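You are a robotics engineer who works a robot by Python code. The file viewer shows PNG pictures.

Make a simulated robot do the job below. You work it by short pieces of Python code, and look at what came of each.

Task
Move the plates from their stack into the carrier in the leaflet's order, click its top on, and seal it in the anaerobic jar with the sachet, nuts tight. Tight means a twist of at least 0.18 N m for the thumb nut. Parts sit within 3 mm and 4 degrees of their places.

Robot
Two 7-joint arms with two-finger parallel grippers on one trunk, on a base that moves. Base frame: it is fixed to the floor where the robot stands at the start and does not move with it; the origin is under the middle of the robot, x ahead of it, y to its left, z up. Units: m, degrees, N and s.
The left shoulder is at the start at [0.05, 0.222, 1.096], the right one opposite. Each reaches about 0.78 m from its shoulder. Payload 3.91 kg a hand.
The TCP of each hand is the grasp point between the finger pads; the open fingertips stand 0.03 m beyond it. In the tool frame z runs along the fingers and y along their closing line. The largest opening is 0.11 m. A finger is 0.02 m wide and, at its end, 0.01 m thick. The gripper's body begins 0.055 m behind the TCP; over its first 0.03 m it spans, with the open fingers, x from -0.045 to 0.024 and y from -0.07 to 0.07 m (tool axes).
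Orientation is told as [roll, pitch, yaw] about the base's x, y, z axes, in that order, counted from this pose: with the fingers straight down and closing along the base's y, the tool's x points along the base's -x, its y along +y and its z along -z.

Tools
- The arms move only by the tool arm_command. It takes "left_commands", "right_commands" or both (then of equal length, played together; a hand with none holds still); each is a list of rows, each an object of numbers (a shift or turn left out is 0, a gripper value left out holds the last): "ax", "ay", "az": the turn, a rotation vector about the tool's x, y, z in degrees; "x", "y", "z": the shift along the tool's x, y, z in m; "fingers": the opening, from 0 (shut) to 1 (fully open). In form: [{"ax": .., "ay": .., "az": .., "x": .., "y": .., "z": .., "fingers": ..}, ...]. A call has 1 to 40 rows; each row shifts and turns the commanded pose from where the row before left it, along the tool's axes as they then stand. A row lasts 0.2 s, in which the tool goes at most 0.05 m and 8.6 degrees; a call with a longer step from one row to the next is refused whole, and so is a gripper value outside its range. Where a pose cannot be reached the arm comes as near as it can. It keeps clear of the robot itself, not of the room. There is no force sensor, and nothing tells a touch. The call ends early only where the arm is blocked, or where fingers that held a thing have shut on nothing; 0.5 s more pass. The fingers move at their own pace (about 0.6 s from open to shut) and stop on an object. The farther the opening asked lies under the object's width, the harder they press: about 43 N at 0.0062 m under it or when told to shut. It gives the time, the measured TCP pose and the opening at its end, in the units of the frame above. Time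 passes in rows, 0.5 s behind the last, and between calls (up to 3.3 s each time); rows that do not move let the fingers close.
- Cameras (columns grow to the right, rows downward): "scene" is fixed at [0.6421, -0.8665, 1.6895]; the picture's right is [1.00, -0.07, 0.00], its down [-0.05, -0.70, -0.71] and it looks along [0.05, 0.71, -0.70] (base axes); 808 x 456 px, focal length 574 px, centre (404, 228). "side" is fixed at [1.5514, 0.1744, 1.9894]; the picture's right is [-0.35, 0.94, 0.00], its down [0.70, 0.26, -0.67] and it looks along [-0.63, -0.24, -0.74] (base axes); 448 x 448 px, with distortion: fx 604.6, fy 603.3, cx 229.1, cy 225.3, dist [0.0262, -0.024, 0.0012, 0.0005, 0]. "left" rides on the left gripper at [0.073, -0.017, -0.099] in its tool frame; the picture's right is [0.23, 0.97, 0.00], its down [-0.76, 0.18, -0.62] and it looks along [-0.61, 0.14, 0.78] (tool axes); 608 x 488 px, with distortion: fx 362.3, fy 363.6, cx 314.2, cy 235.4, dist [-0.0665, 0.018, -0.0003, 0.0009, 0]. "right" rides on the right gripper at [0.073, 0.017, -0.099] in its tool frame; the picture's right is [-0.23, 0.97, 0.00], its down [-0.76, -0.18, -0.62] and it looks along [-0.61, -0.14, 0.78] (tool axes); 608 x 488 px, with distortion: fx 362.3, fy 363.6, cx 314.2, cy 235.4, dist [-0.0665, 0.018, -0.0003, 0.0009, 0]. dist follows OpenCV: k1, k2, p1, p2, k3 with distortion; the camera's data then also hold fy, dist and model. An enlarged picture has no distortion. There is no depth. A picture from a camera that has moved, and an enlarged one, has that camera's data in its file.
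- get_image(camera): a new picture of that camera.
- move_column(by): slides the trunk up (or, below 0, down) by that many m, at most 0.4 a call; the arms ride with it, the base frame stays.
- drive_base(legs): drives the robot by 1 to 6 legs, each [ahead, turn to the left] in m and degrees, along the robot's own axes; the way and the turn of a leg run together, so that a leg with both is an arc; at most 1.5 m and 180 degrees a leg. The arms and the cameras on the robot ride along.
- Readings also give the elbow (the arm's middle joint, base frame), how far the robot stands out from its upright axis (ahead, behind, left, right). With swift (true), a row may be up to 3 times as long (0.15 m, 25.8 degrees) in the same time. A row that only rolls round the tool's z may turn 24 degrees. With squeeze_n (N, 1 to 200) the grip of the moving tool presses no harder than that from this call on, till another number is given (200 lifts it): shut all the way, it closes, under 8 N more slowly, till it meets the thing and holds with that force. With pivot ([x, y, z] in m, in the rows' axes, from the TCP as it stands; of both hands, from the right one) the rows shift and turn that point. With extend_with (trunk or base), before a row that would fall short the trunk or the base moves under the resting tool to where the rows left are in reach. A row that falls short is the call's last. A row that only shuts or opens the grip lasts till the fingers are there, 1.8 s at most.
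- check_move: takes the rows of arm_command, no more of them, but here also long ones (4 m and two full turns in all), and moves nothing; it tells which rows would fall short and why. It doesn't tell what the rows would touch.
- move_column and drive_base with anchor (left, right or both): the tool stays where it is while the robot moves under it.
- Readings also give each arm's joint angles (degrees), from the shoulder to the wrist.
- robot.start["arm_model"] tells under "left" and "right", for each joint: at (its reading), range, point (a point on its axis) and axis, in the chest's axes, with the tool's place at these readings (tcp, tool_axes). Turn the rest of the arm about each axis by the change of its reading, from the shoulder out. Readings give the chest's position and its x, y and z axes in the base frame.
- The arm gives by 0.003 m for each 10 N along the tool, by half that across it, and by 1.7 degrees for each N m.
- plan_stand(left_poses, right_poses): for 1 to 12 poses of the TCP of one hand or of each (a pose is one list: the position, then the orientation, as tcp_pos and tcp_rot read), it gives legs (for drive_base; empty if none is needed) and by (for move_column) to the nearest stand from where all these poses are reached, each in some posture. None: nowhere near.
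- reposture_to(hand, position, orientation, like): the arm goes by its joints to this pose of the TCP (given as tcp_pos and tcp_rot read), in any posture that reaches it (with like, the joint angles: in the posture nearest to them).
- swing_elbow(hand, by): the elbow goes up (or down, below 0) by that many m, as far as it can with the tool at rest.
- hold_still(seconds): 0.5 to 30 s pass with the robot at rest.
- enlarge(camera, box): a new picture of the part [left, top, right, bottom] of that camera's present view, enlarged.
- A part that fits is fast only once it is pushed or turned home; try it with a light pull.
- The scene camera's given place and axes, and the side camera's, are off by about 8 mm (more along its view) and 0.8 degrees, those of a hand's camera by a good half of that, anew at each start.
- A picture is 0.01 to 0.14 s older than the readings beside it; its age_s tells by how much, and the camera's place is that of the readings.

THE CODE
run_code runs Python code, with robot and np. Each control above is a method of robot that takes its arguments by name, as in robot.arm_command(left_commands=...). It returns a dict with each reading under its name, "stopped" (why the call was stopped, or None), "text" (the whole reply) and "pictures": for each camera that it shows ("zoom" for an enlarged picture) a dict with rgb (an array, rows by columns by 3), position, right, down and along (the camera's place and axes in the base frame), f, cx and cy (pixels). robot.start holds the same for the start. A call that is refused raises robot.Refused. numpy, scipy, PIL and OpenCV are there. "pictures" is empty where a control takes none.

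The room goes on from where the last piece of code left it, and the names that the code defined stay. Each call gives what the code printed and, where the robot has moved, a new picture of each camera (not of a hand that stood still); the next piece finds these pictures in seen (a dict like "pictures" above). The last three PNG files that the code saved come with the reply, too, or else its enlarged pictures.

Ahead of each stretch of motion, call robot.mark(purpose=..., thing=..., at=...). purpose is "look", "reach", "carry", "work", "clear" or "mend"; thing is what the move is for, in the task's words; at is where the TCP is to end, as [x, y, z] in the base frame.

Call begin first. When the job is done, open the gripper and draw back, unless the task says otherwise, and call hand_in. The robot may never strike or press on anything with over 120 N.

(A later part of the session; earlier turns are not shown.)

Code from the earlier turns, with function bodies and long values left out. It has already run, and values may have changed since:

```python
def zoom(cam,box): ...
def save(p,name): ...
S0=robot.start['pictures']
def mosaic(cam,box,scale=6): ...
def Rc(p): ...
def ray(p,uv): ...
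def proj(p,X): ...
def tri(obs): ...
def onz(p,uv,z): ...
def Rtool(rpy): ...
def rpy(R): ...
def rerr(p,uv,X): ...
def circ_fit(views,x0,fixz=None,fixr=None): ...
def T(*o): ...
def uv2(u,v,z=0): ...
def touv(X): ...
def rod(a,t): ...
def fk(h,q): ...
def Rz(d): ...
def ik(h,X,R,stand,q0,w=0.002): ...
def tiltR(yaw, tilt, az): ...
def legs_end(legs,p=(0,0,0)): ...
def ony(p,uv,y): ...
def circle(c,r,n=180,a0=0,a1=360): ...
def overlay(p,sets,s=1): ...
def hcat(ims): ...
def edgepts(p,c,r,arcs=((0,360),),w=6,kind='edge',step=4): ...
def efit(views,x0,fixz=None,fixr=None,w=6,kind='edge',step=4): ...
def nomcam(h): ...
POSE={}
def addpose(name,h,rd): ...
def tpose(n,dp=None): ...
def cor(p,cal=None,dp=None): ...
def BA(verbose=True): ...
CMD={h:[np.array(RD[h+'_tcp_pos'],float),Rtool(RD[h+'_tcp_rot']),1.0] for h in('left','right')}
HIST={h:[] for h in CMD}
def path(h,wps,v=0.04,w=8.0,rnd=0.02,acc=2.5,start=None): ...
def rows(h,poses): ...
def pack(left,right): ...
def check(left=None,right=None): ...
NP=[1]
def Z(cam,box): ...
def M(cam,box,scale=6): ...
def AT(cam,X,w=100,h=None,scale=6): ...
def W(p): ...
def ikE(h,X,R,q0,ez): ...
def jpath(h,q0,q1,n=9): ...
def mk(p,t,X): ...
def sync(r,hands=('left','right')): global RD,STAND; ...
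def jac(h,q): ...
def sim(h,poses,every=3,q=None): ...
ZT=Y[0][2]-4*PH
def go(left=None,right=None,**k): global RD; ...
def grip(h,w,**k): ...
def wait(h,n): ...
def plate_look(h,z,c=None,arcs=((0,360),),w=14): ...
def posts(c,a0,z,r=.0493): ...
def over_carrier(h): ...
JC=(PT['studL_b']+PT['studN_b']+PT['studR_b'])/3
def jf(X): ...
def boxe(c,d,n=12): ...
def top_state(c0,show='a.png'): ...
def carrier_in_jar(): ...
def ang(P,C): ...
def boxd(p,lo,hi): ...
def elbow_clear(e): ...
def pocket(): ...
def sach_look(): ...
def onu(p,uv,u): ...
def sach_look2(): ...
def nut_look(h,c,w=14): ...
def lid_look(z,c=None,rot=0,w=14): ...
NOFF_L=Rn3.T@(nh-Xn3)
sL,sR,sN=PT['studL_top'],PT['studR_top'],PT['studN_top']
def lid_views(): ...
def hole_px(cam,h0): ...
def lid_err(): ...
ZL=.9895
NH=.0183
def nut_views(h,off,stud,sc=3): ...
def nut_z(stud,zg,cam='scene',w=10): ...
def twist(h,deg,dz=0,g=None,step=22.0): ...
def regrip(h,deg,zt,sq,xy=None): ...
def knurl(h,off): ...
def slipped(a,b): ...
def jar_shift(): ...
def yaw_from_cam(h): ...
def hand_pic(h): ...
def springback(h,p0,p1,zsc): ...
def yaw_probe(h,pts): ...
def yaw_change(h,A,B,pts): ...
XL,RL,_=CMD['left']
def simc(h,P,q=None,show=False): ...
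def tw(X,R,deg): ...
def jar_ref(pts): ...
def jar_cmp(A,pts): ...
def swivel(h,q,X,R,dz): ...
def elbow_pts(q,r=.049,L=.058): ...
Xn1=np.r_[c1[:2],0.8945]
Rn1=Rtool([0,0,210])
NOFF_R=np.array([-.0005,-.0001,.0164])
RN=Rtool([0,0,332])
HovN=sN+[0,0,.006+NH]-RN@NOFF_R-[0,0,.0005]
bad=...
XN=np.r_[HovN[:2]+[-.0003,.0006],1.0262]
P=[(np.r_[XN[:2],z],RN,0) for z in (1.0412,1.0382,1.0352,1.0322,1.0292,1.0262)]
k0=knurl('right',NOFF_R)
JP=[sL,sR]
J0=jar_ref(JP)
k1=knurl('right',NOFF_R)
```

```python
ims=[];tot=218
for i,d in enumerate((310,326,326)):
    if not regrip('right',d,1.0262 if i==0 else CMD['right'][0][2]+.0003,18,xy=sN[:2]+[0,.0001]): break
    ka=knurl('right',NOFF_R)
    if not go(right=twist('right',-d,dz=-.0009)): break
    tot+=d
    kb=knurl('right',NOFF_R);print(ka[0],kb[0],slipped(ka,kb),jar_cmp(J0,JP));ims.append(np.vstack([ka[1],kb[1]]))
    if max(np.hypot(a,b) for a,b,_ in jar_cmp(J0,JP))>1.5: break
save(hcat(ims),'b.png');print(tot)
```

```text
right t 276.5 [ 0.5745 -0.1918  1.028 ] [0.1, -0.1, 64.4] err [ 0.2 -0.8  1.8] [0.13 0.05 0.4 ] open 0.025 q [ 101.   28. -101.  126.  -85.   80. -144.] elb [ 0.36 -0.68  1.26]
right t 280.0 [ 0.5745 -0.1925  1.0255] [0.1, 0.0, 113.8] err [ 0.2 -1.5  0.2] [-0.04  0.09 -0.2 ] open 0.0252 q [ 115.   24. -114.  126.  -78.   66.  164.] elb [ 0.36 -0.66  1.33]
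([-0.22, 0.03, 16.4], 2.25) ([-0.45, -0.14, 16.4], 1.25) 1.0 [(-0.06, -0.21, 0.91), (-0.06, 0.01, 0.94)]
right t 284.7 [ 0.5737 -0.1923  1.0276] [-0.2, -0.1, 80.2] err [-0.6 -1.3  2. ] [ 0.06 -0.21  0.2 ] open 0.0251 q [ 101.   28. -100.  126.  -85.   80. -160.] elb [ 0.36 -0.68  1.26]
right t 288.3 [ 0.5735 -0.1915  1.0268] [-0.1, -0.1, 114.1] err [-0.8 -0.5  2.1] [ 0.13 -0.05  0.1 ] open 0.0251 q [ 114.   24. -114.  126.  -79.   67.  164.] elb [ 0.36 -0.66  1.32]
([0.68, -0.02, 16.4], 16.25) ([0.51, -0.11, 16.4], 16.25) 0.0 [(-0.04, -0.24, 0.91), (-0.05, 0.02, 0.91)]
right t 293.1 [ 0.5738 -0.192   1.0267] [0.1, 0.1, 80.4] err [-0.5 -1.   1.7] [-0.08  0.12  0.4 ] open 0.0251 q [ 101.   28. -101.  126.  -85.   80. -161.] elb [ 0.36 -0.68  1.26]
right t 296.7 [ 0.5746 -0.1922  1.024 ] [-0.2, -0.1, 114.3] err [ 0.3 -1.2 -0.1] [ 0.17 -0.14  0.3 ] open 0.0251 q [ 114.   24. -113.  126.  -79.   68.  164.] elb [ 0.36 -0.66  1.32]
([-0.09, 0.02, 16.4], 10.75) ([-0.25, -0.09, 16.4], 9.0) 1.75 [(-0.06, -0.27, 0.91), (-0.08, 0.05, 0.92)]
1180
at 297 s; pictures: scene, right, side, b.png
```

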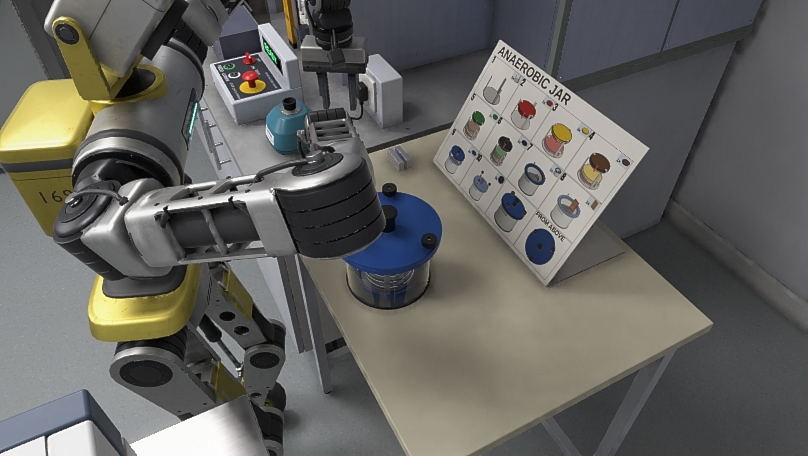

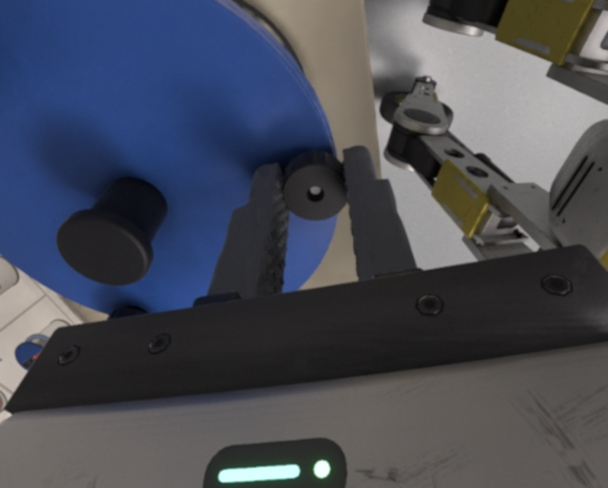

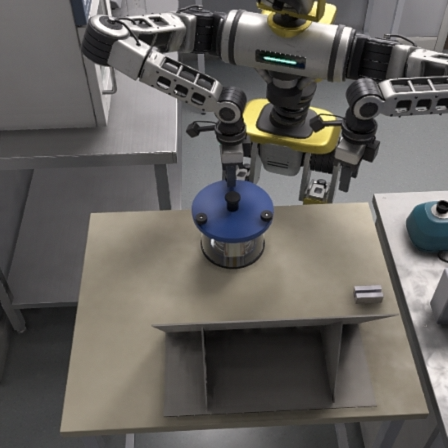

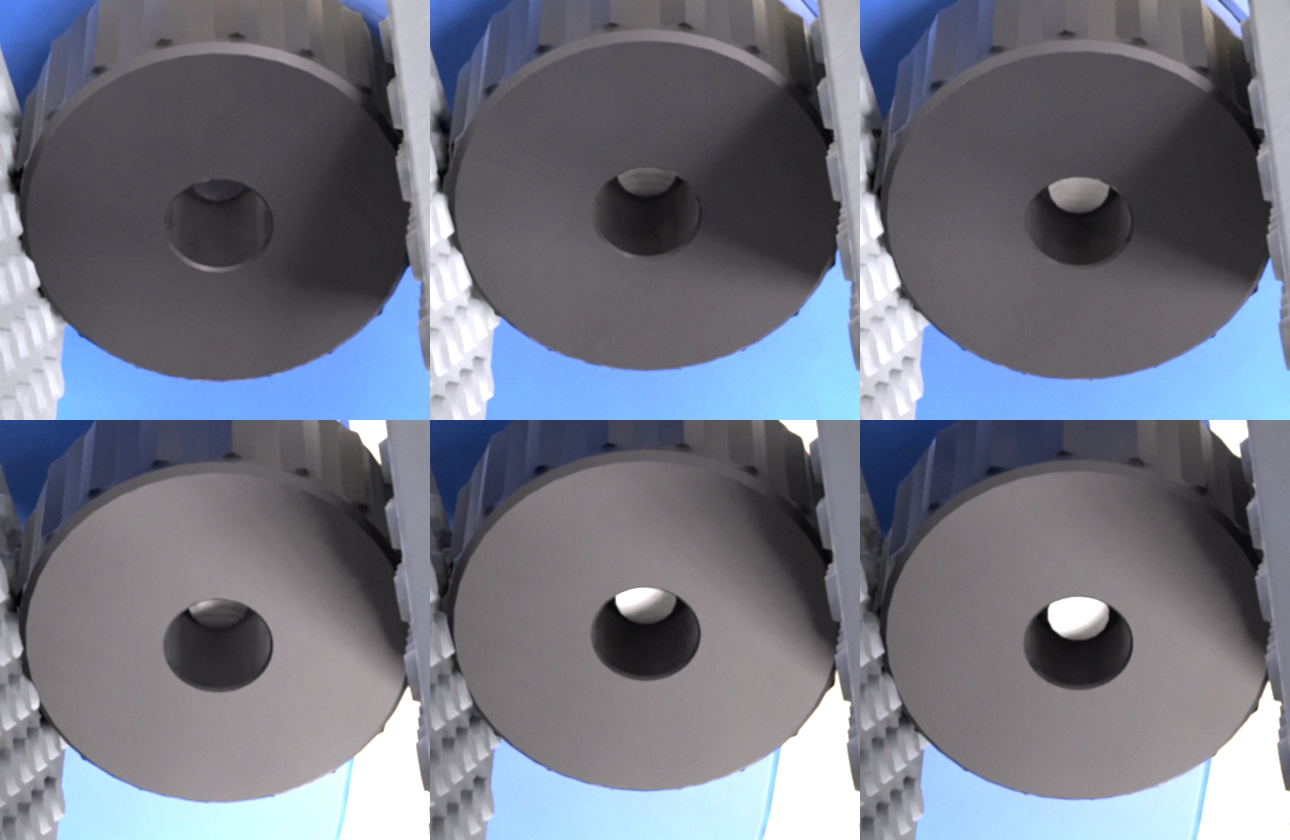

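```python
ks=[]
if regrip('right',309,1.0244,34,xy=sN[:2]+[0,.0004]):
    ks.append(knurl('right',NOFF_R))
    P=twist('right',-262,dz=-.0007);X,R,g=P[-1]
    P+=[(X,Rz(-a_)@R,g) for a_ in (11,18,23)]
    go(right=P);ks.append(knurl('right',NOFF_R));print([k[0] for k in ks],jar_cmp(J0,JP))
    save(hcat([k[1] for k in ks]),'b.png')
```

```text
right t 301.3 [ 0.5743 -0.1921  1.0242] [-0.1, 0.1, 63.4] err [-0.  -1.4 -0.2] [-0.13 -0.04  0.4 ] open 0.0241 q [ 101.   28. -100.  126.  -86.   80. -143.] elb [ 0.36 -0.68  1.26]
right t 305.3 [ 0.5745 -0.192   1.0235] [-0.1, 0.1, 138.8] err [ 0.2 -1.3 -0.2] [ 0.01 -0.14  0.8 ] open 0.024 q [ 112.   25. -111.  126.  -80.   69.  140.] elb [ 0.36 -0.66  1.31]
[([0.15, -0.02, 16.4], 1.75), ([-0.03, -0.09, 16.4], 0.0)] [(-0.21, -0.2, 0.87), (-0.17, 0.06, 0.83)]
at 305 s; pictures: scene, right, side, b.png
```

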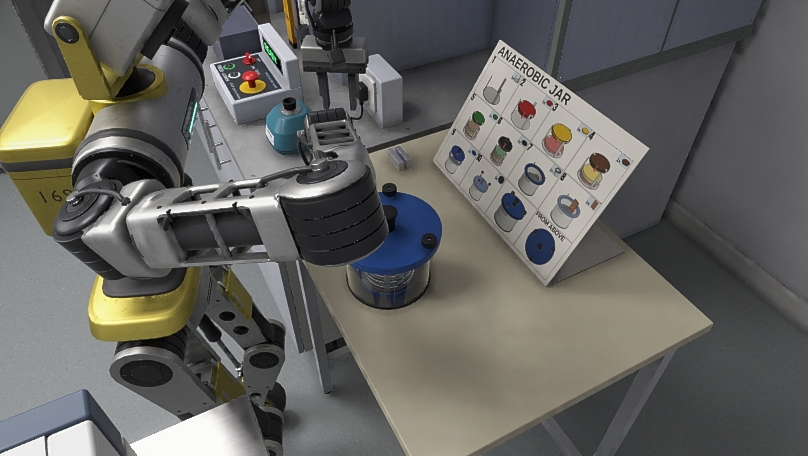

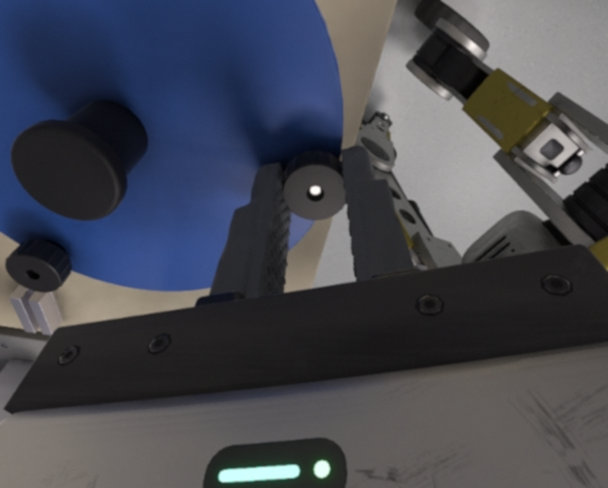

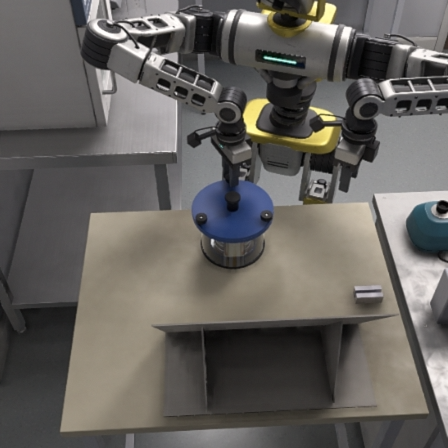

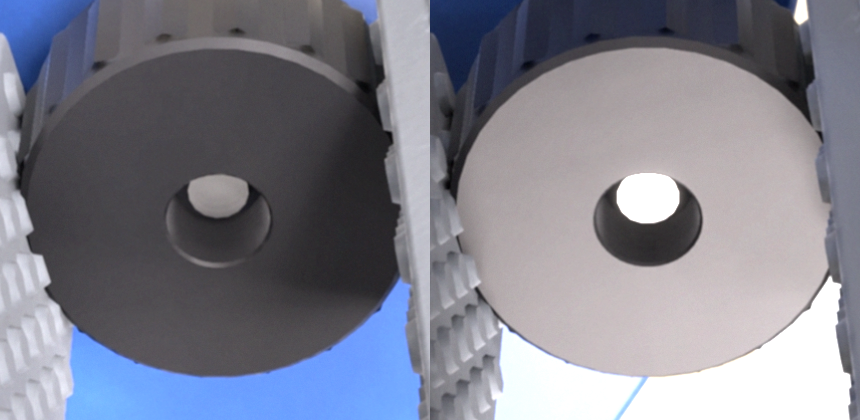

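```python
X,R,g=CMD['right']
go(right=[(X,Rz(-4)@R,g)]);ks.append(knurl('right',NOFF_R));print([k[0] for k in ks],jar_cmp(J0,JP))
lag=HIST['right'][-1][2][2]
if lag>.65:
    p=dict(S0['right']);p['pose']='R'+str(NP[0])
    PTS=[np.r_[sL[:2],1.0075],onz(cor(p),(125,110),ZL+.005),onz(cor(p),(30,140),1.026),onz(cor(p),(548,150),0.2),onz(cor(p),(445,50),0.1)]
    A=yaw_probe('right',PTS)
    mk('clear','thumb nut',uv2(.52,-.57,1.09))
    grip('right',.04)
    B=yaw_probe('right',PTS)
    try: print(yaw_change('right',A[:3],B[:3],PTS[:3]),yaw_change('right',A,B,PTS))
    except Exception as e: print(e)
    save(np.vstack([hcat([a['rgb'] for a in A]),hcat([a['rgb'] for a in B])]),'a.png')
    ks.append(knurl('right',NOFF_R))
save(hcat([k[1] for k in ks[1:]]),'b.png')
print([(np.round(h_[0],4).tolist(),round(h_[2][2],2)) for h_ in HIST['left'][-18:]])
```

```text
right t 305.9 [ 0.5746 -0.1907  1.0245] [-0.2, 0.1, 135.0] err [ 0.3 -0.   0.8] [ 0.07 -0.21  1.  ] open 0.0241 q [ 112.   25. -111.  126.  -80.   69.  144.] elb [ 0.36 -0.66  1.31]
[([0.15, -0.02, 16.4], 1.75), ([-0.03, -0.09, 16.4], 0.0), ([-0.08, -0.09, 16.4], 1.0)] [(-0.09, 0.2, 0.87), (-0.08, -0.01, 0.77)]
right t 307.2 [ 0.5747 -0.1909  1.0246] [-0.1, 0.0, 134.5] err [ 0.4 -0.2  0.9] [ 0.07 -0.07  0.5 ] open 0.0399 q [ 112.   25. -111.  126.  -80.   69.  144.] elb [ 0.36 -0.66  1.31]
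(np.float64(-0.77), array([0.72, 0.82])) (np.float64(-0.768), array([-0.29,  0.68]))
[([0.6608, -0.0727, 1.0261], np.float64(-0.1)), ([0.6608, -0.0727, 1.0261], np.float64(-0.5)), ([0.6608, -0.0727, 1.0265], np.float64(-0.1)), ([0.6608, -0.0727, 1.026], np.float64(-0.3)), ([0.6608, -0.0727, 1.026], np.float64(-0.4)), ([0.6608, -0.0727, 1.026], np.float64(-0.2)), ([0.6608, -0.0727, 1.026], np.float64(-0.5)), ([0.6608, -0.0727, 1.026], np.float64(-0.4)), ([0.6608, -0.0727, 1.026], np.float64(-0.3)), ([0.6608, -0.0727, 1.026], np.float64(-0.2)), ([0.6608, -0.0727, 1.0257], np.float64(-0.3)), ([0.6608, -0.0727, 1.0257], np.float64(-0.6)), ([0.6608, -0.0727, 1.0257], np.float64(-0.5)), ([0.6608, -0.0727, 1.0257], np.float64(-0.3)), ([0.6608, -0.0727, 1.0257], np.float64(-0.1)), ([0.6608, -0.0727, 1.0257], np.float64(-0.5)), ([0.6608, -0.0727, 1.0257], np.float64(-0.5)), ([0.5769, 0.0796, 1.11], np.float64(-0.5))]
at 307 s; pictures: scene, right, side, a.png, b.png
```

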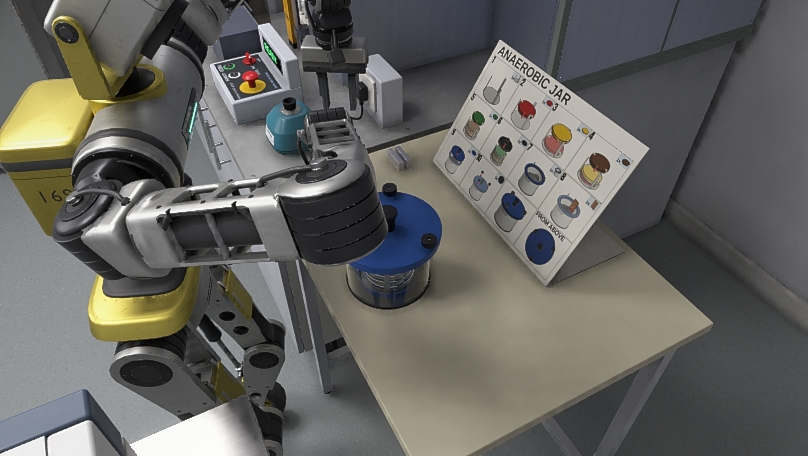

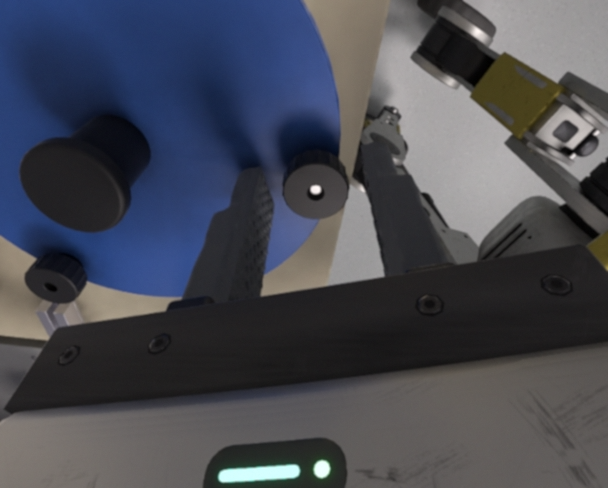

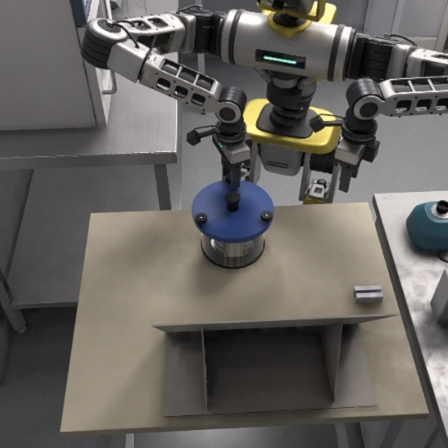

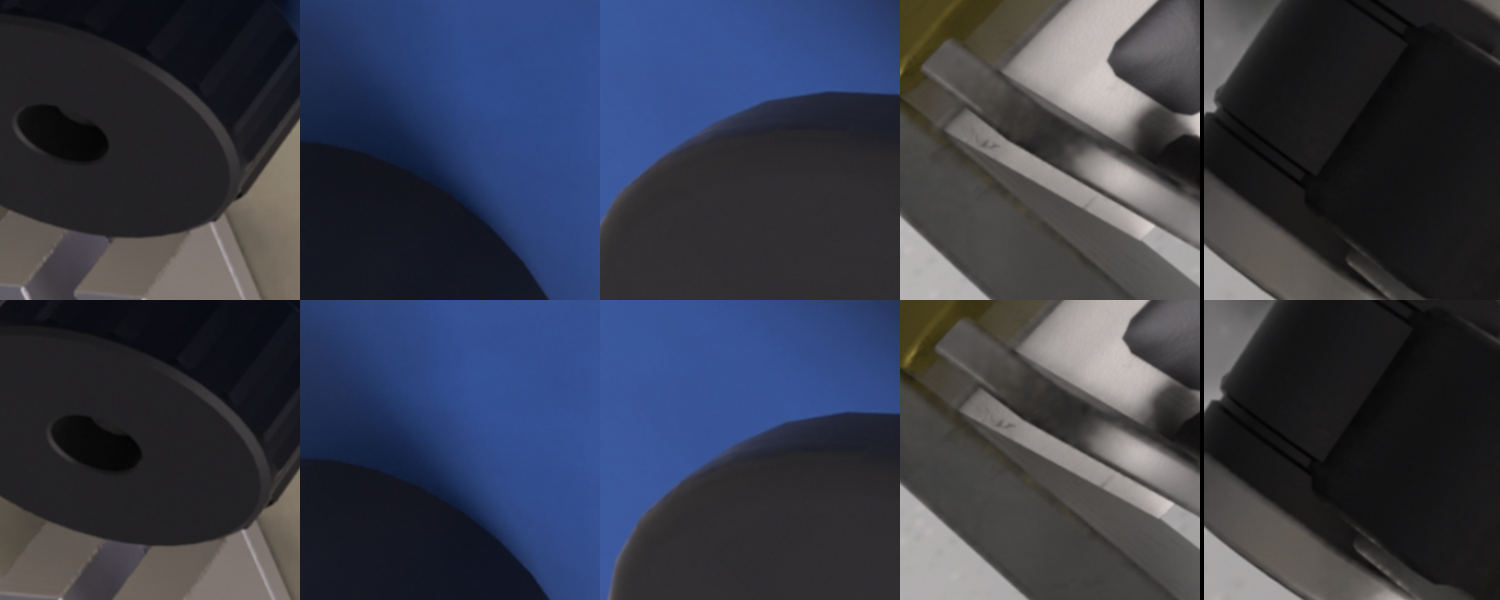

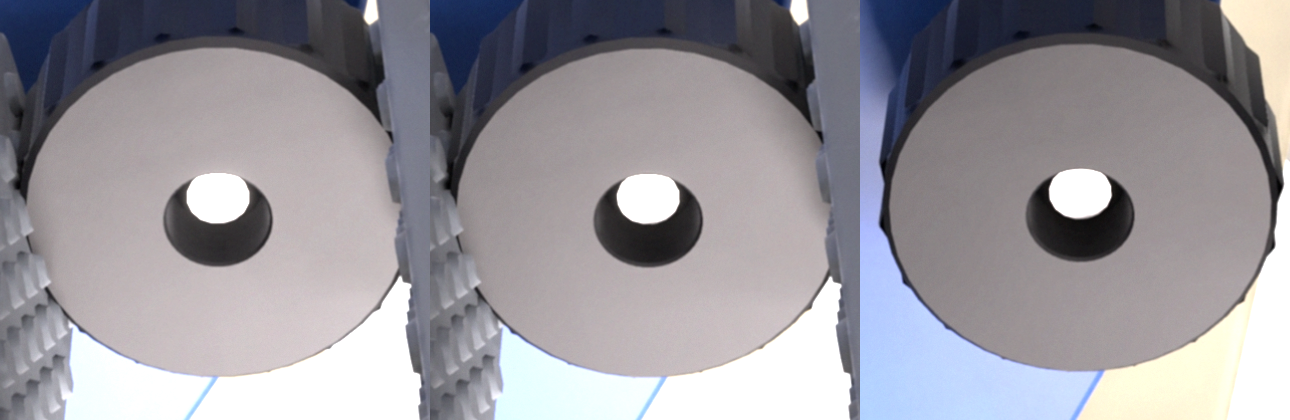

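```python
X,R,g=CMD['right']
P=path('right',[(X+[0,0,.07],None,None),(uv2(.52,-.58,1.11),None,None)])
q1=simc('right',P,None,True)
mk('clear','thumb nut',P[-1][0]);ok=go(right=P)
for s_ in (sL,sR): nut_z(s_,1.0075,'scene')
import re
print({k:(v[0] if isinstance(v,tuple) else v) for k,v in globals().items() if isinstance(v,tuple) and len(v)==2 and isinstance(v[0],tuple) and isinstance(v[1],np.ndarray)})
print([(n,round(rpy(POSE[n][2])[2],1)) for n in POSE if n[0]=='L' and abs(POSE[n][1][2]-1.026)<.003][-22:])
JP=[sR,sN];J0=jar_ref(JP)
print(XL,rpy(RL))
```

```text
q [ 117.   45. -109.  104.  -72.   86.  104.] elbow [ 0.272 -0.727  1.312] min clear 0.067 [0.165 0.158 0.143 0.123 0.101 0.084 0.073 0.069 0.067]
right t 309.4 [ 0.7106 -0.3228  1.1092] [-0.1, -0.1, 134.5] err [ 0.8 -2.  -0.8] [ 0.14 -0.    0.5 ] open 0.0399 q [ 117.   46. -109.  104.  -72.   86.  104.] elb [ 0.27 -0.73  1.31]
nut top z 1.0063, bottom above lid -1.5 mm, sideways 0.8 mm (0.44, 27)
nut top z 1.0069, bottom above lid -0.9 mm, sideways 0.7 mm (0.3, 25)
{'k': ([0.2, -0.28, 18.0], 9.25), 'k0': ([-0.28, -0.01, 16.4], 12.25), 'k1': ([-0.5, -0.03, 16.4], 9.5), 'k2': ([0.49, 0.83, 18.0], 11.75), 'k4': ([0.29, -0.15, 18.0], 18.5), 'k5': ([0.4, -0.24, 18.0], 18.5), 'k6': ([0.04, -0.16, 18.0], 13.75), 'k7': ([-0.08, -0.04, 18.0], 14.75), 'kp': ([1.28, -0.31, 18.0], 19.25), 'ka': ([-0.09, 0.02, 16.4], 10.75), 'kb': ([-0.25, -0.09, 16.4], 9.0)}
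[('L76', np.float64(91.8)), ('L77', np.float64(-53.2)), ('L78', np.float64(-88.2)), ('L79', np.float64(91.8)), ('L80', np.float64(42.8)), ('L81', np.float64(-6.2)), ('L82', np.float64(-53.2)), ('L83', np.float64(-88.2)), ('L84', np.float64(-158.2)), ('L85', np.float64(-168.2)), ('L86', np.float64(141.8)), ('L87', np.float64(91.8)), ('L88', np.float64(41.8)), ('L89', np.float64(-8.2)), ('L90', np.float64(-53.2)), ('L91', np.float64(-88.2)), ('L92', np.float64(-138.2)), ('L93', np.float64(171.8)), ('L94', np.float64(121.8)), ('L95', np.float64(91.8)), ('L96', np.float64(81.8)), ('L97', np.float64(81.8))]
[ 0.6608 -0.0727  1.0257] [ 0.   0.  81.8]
at 309 s; pictures: scene, right, side, 1204_zoom.png, 1205_zoom.png, 1206_zoom.png
```

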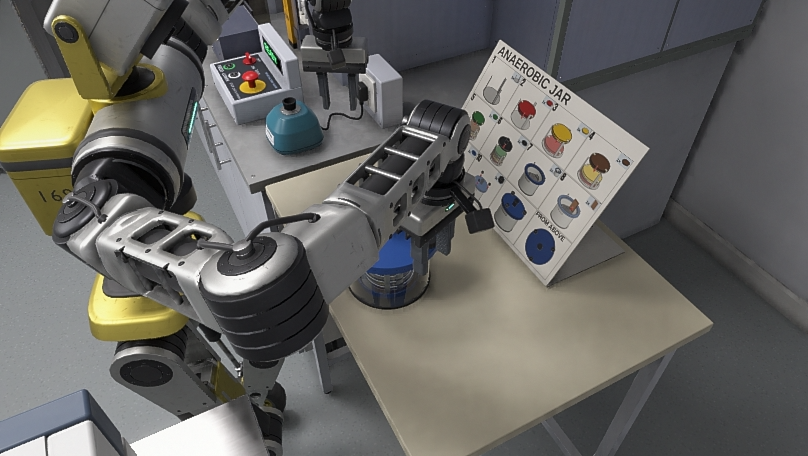

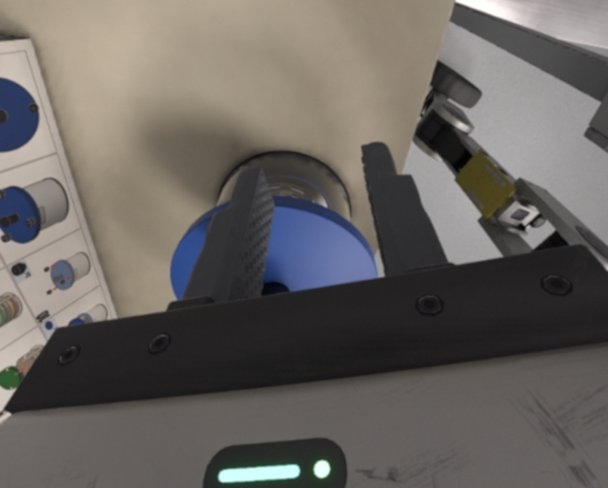

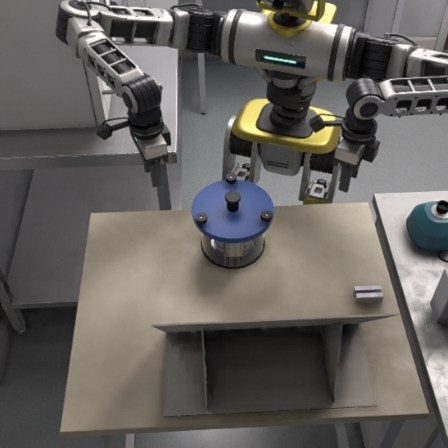

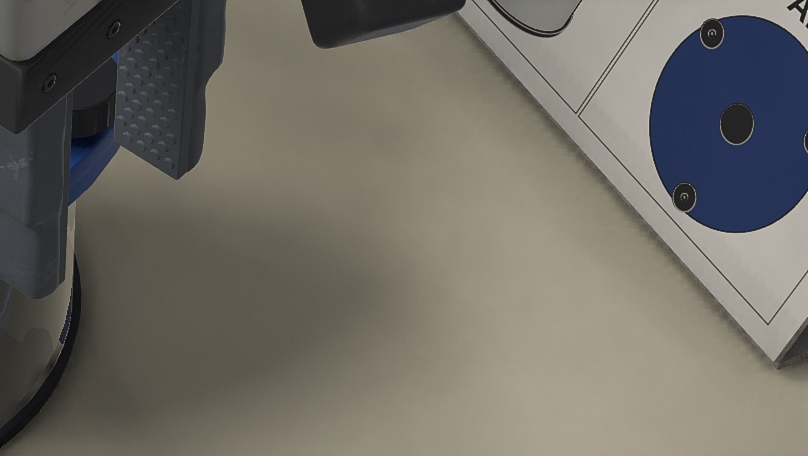

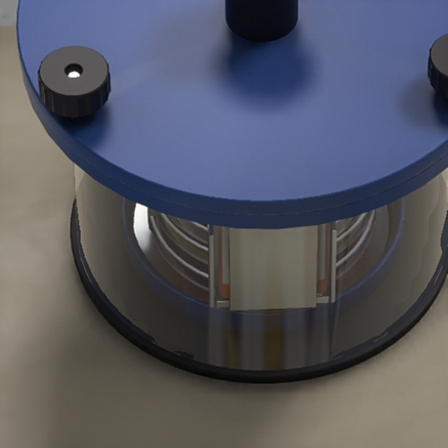

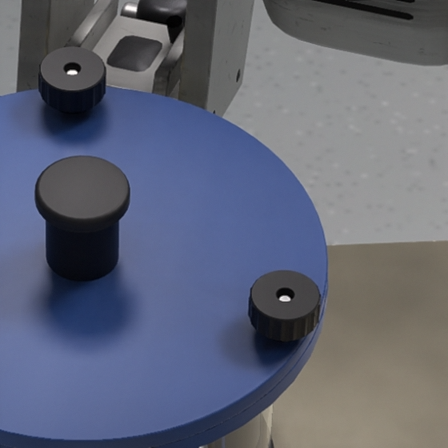

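```python
RL2=Rtool([0,0,71.5]);XL2=np.r_[sL[:2]+[.0002,.0003],1.0252]
P=path('left',[(XL2+[0,0,.06],RL2,None),(XL2+[0,0,.02],None,None,.025),(XL2,None,None,.015)])
for X,R,g in P[-6:]: print(np.round((X-XL2)*1000,1))
assert all(np.linalg.norm((X-XL2)[:2])<.002 for X,R,g in P if X[2]-XL2[2]<.02)
P+=[(XL2,RL2,P[-1][2]),(XL2,RL2,0)]
mk('reach','thumb nut',XL2);ok=go(left=P,squeeze_n=34)
ks=[knurl('left',NOFF_L)]
if ok:
    mk('work','thumb nut',XL2)
    go(left=[(XL2,Rz(-4)@RL2,0),(XL2,Rz(-8)@RL2,0)]);ks.append(knurl('left',NOFF_L));print([k[0] for k in ks],jar_cmp(J0,JP))
save(hcat([k[1] for k in ks]),'b.png')
```

```text
[-15.1  27.5  63. ]
[-4.   7.3 49.8]
[-0.  0. 31.]
[-0.   0.  12.8]
[-0.   0.   3.1]
[-0.  0. -0.]
left t 312.4 [ 0.6596 -0.0738  1.0265] [0.0, 0.2, 71.1] err [-1.1 -0.6  1.3] [-0.19  0.06 -0.4 ] open 0.024 q [ 104.   24. -107.  105.  -80.   76.  -34.] elb [ 0.6  -0.05  1.28]
left t 313.2 [ 0.6597 -0.0738  1.0264] [0.1, 0.2, 63.8] err [-1.  -0.6  1.2] [-0.13  0.18  0.3 ] open 0.024 q [ 104.   24. -106.  105.  -80.   77.  -41.] elb [ 0.6  -0.05  1.28]
[([0.79, -0.17, 18.0], 1.5), ([0.81, -0.17, 18.0], 3.25)] [(0.03, 0.04, 0.91), (0.04, -0.0, 0.93)]
at 313 s; pictures: scene, left, side, b.png
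```

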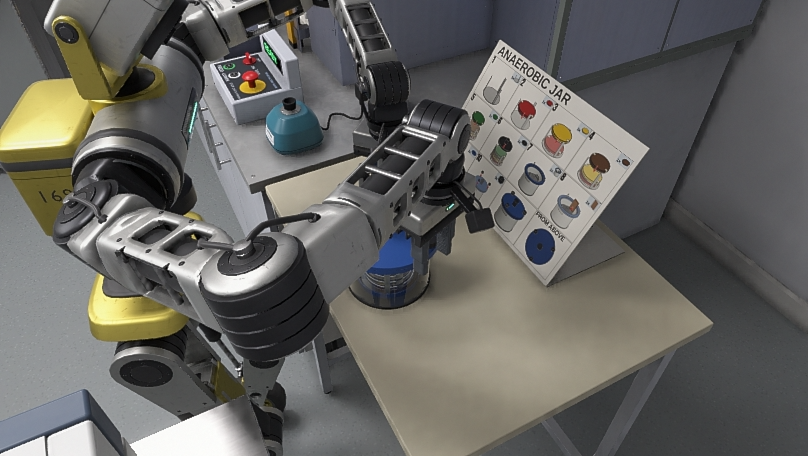

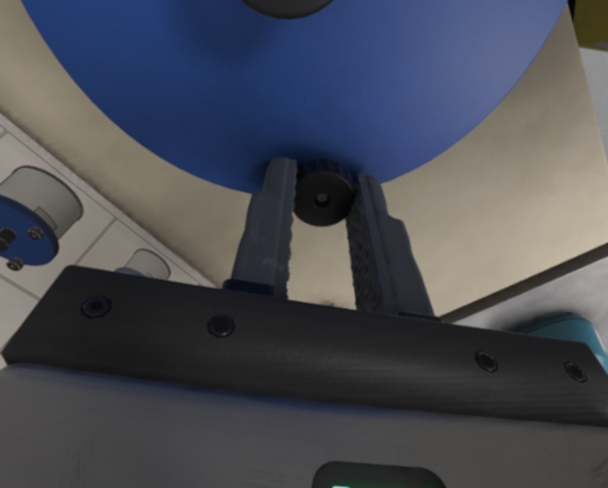

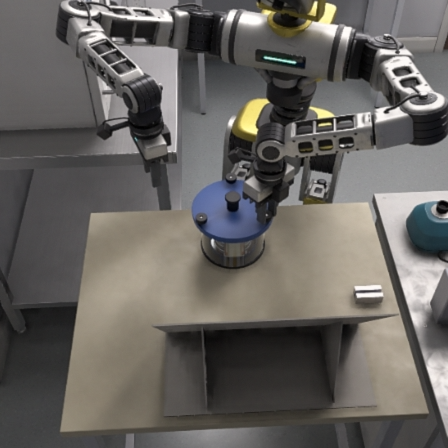

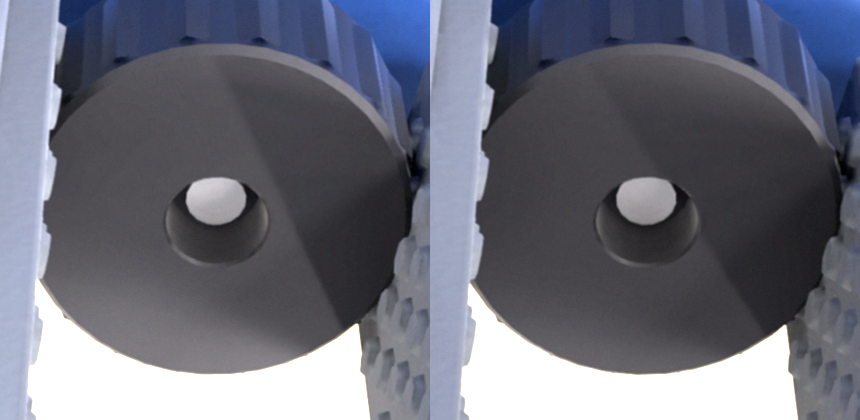

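```python
p=dict(S0['left']);p['pose']='L'+str(NP[0])
PTS=[onz(cor(p),(35,235),ZT+.02),onz(cor(p),(55,185),ZT+.02),onz(cor(p),(310,25),1.02),onz(cor(p),(582,250),ZT)]
A=yaw_probe('left',PTS)
END=uv2(.56,-.19,1.11)
mk('clear','thumb nut',END)
grip('left',.04)
B=yaw_probe('left',PTS)
sb=yaw_change('left',A,B,PTS);print(sb)
save(np.vstack([hcat([a['rgb'] for a in A]),hcat([a['rgb'] for a in B])]),'a.png')
if sb[0]<-.5:
    P=path('left',[(XL2+[0,0,.065],None,None),(END,None,None)])
    go(left=P)
    save(M('side',[180,160,290,275],6)['rgb'],'b.png')
    save(M('scene',[325,215,450,315],6)['rgb'],'c.png')
```

```text
left t 313.7 [ 0.6597 -0.0738  1.0265] [0.0, 0.1, 63.4] err [-1.  -0.6  1.3] [-0.09  0.04 -0.1 ] open 0.0398 q [ 104.   24. -106.  105.  -80.   77.  -42.] elb [ 0.6  -0.05  1.28]
(np.float64(-0.724), array([-0.6, -0.8]))
left t 315.8 [0.589  0.0513 1.1119] [-0.1, 0.3, 63.3] err [-0.1 -0.8  1.9] [-0.31  0.04 -0.2 ] open 0.0398 q [ 116.   54. -101.  126.  -71.   89.  -49.] elb [0.55 0.1  1.3 ]
at 316 s; pictures: scene, left, side, a.png, b.png, c.png
```

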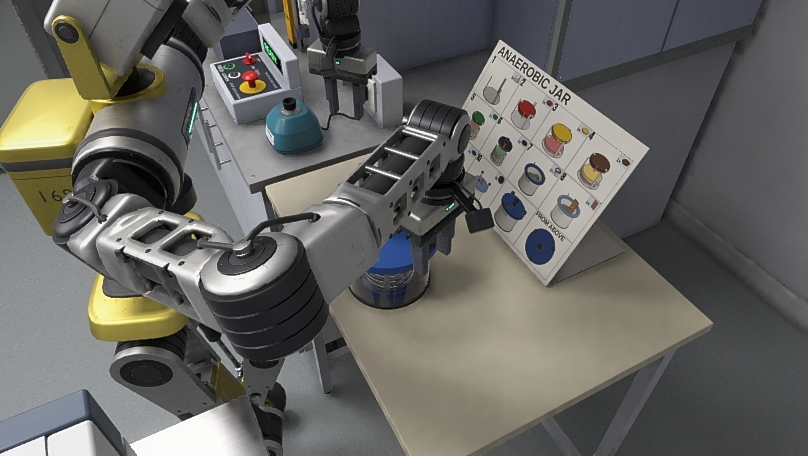

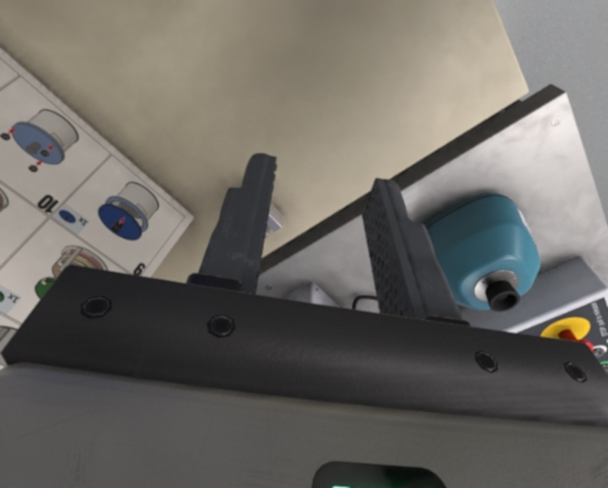

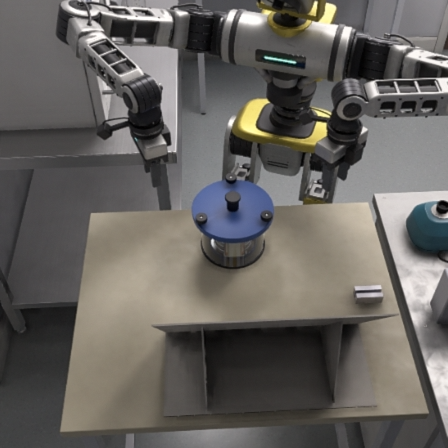

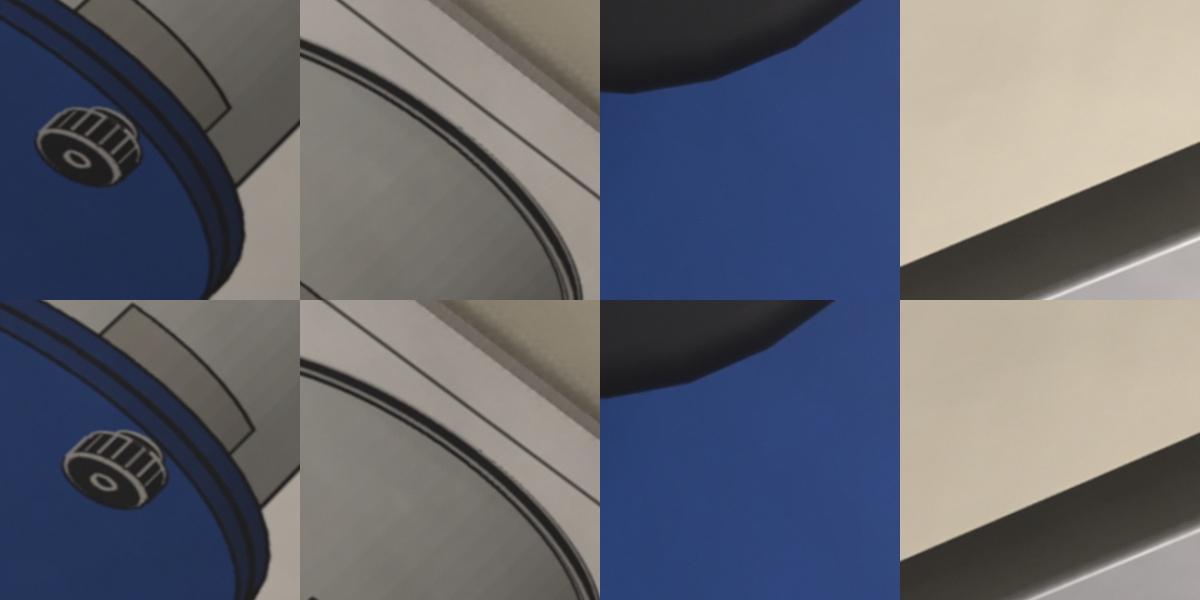

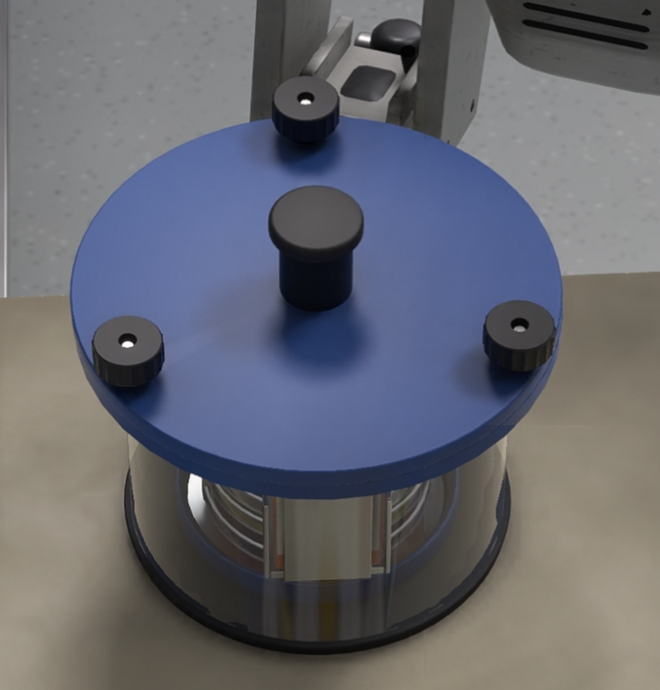

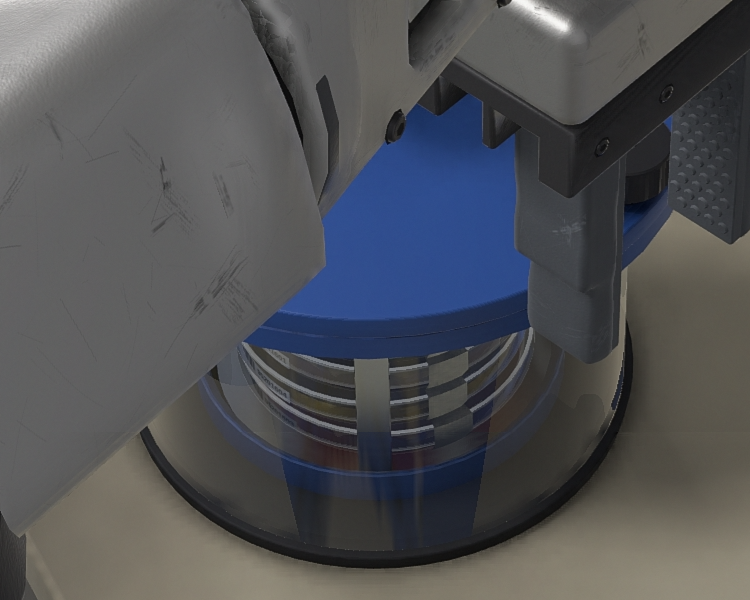

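```python
for c,n in (('side','a.png'),('scene','b.png')):
    now=robot.get_image(camera=c)['pictures'][c]['rgb'];save(hcat([robot.start['pictures'][c]['rgb'],now]),n)
```

```text
at 316 s; pictures: a.png, b.png
```

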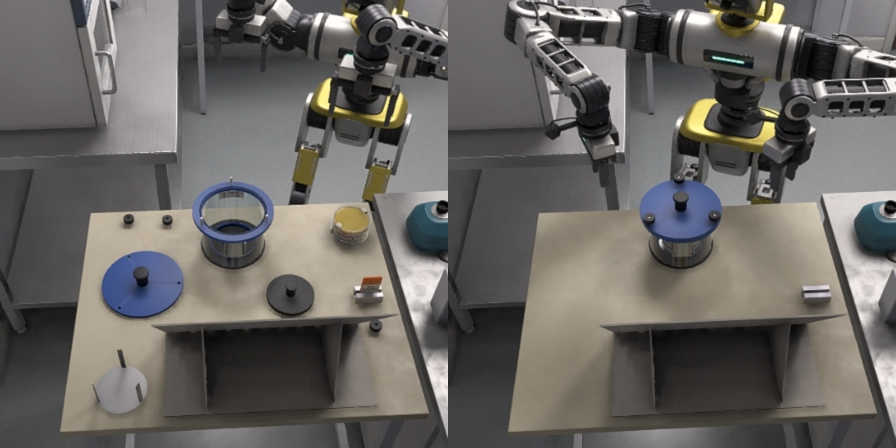

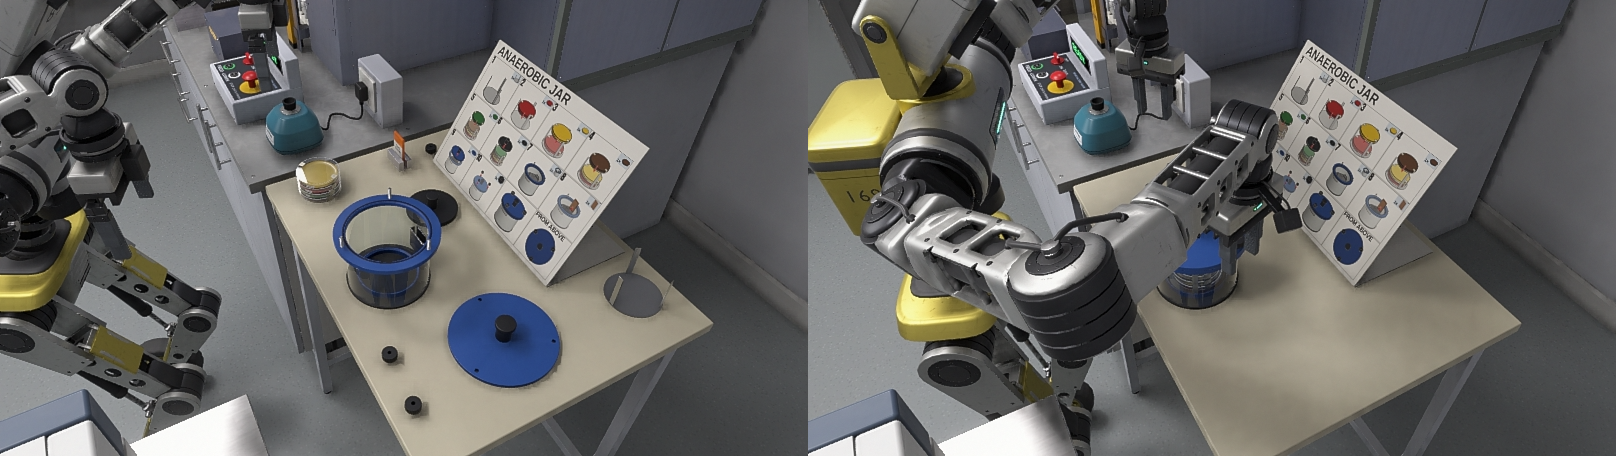

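Request:
hand_in()

```text
Handed in.
```

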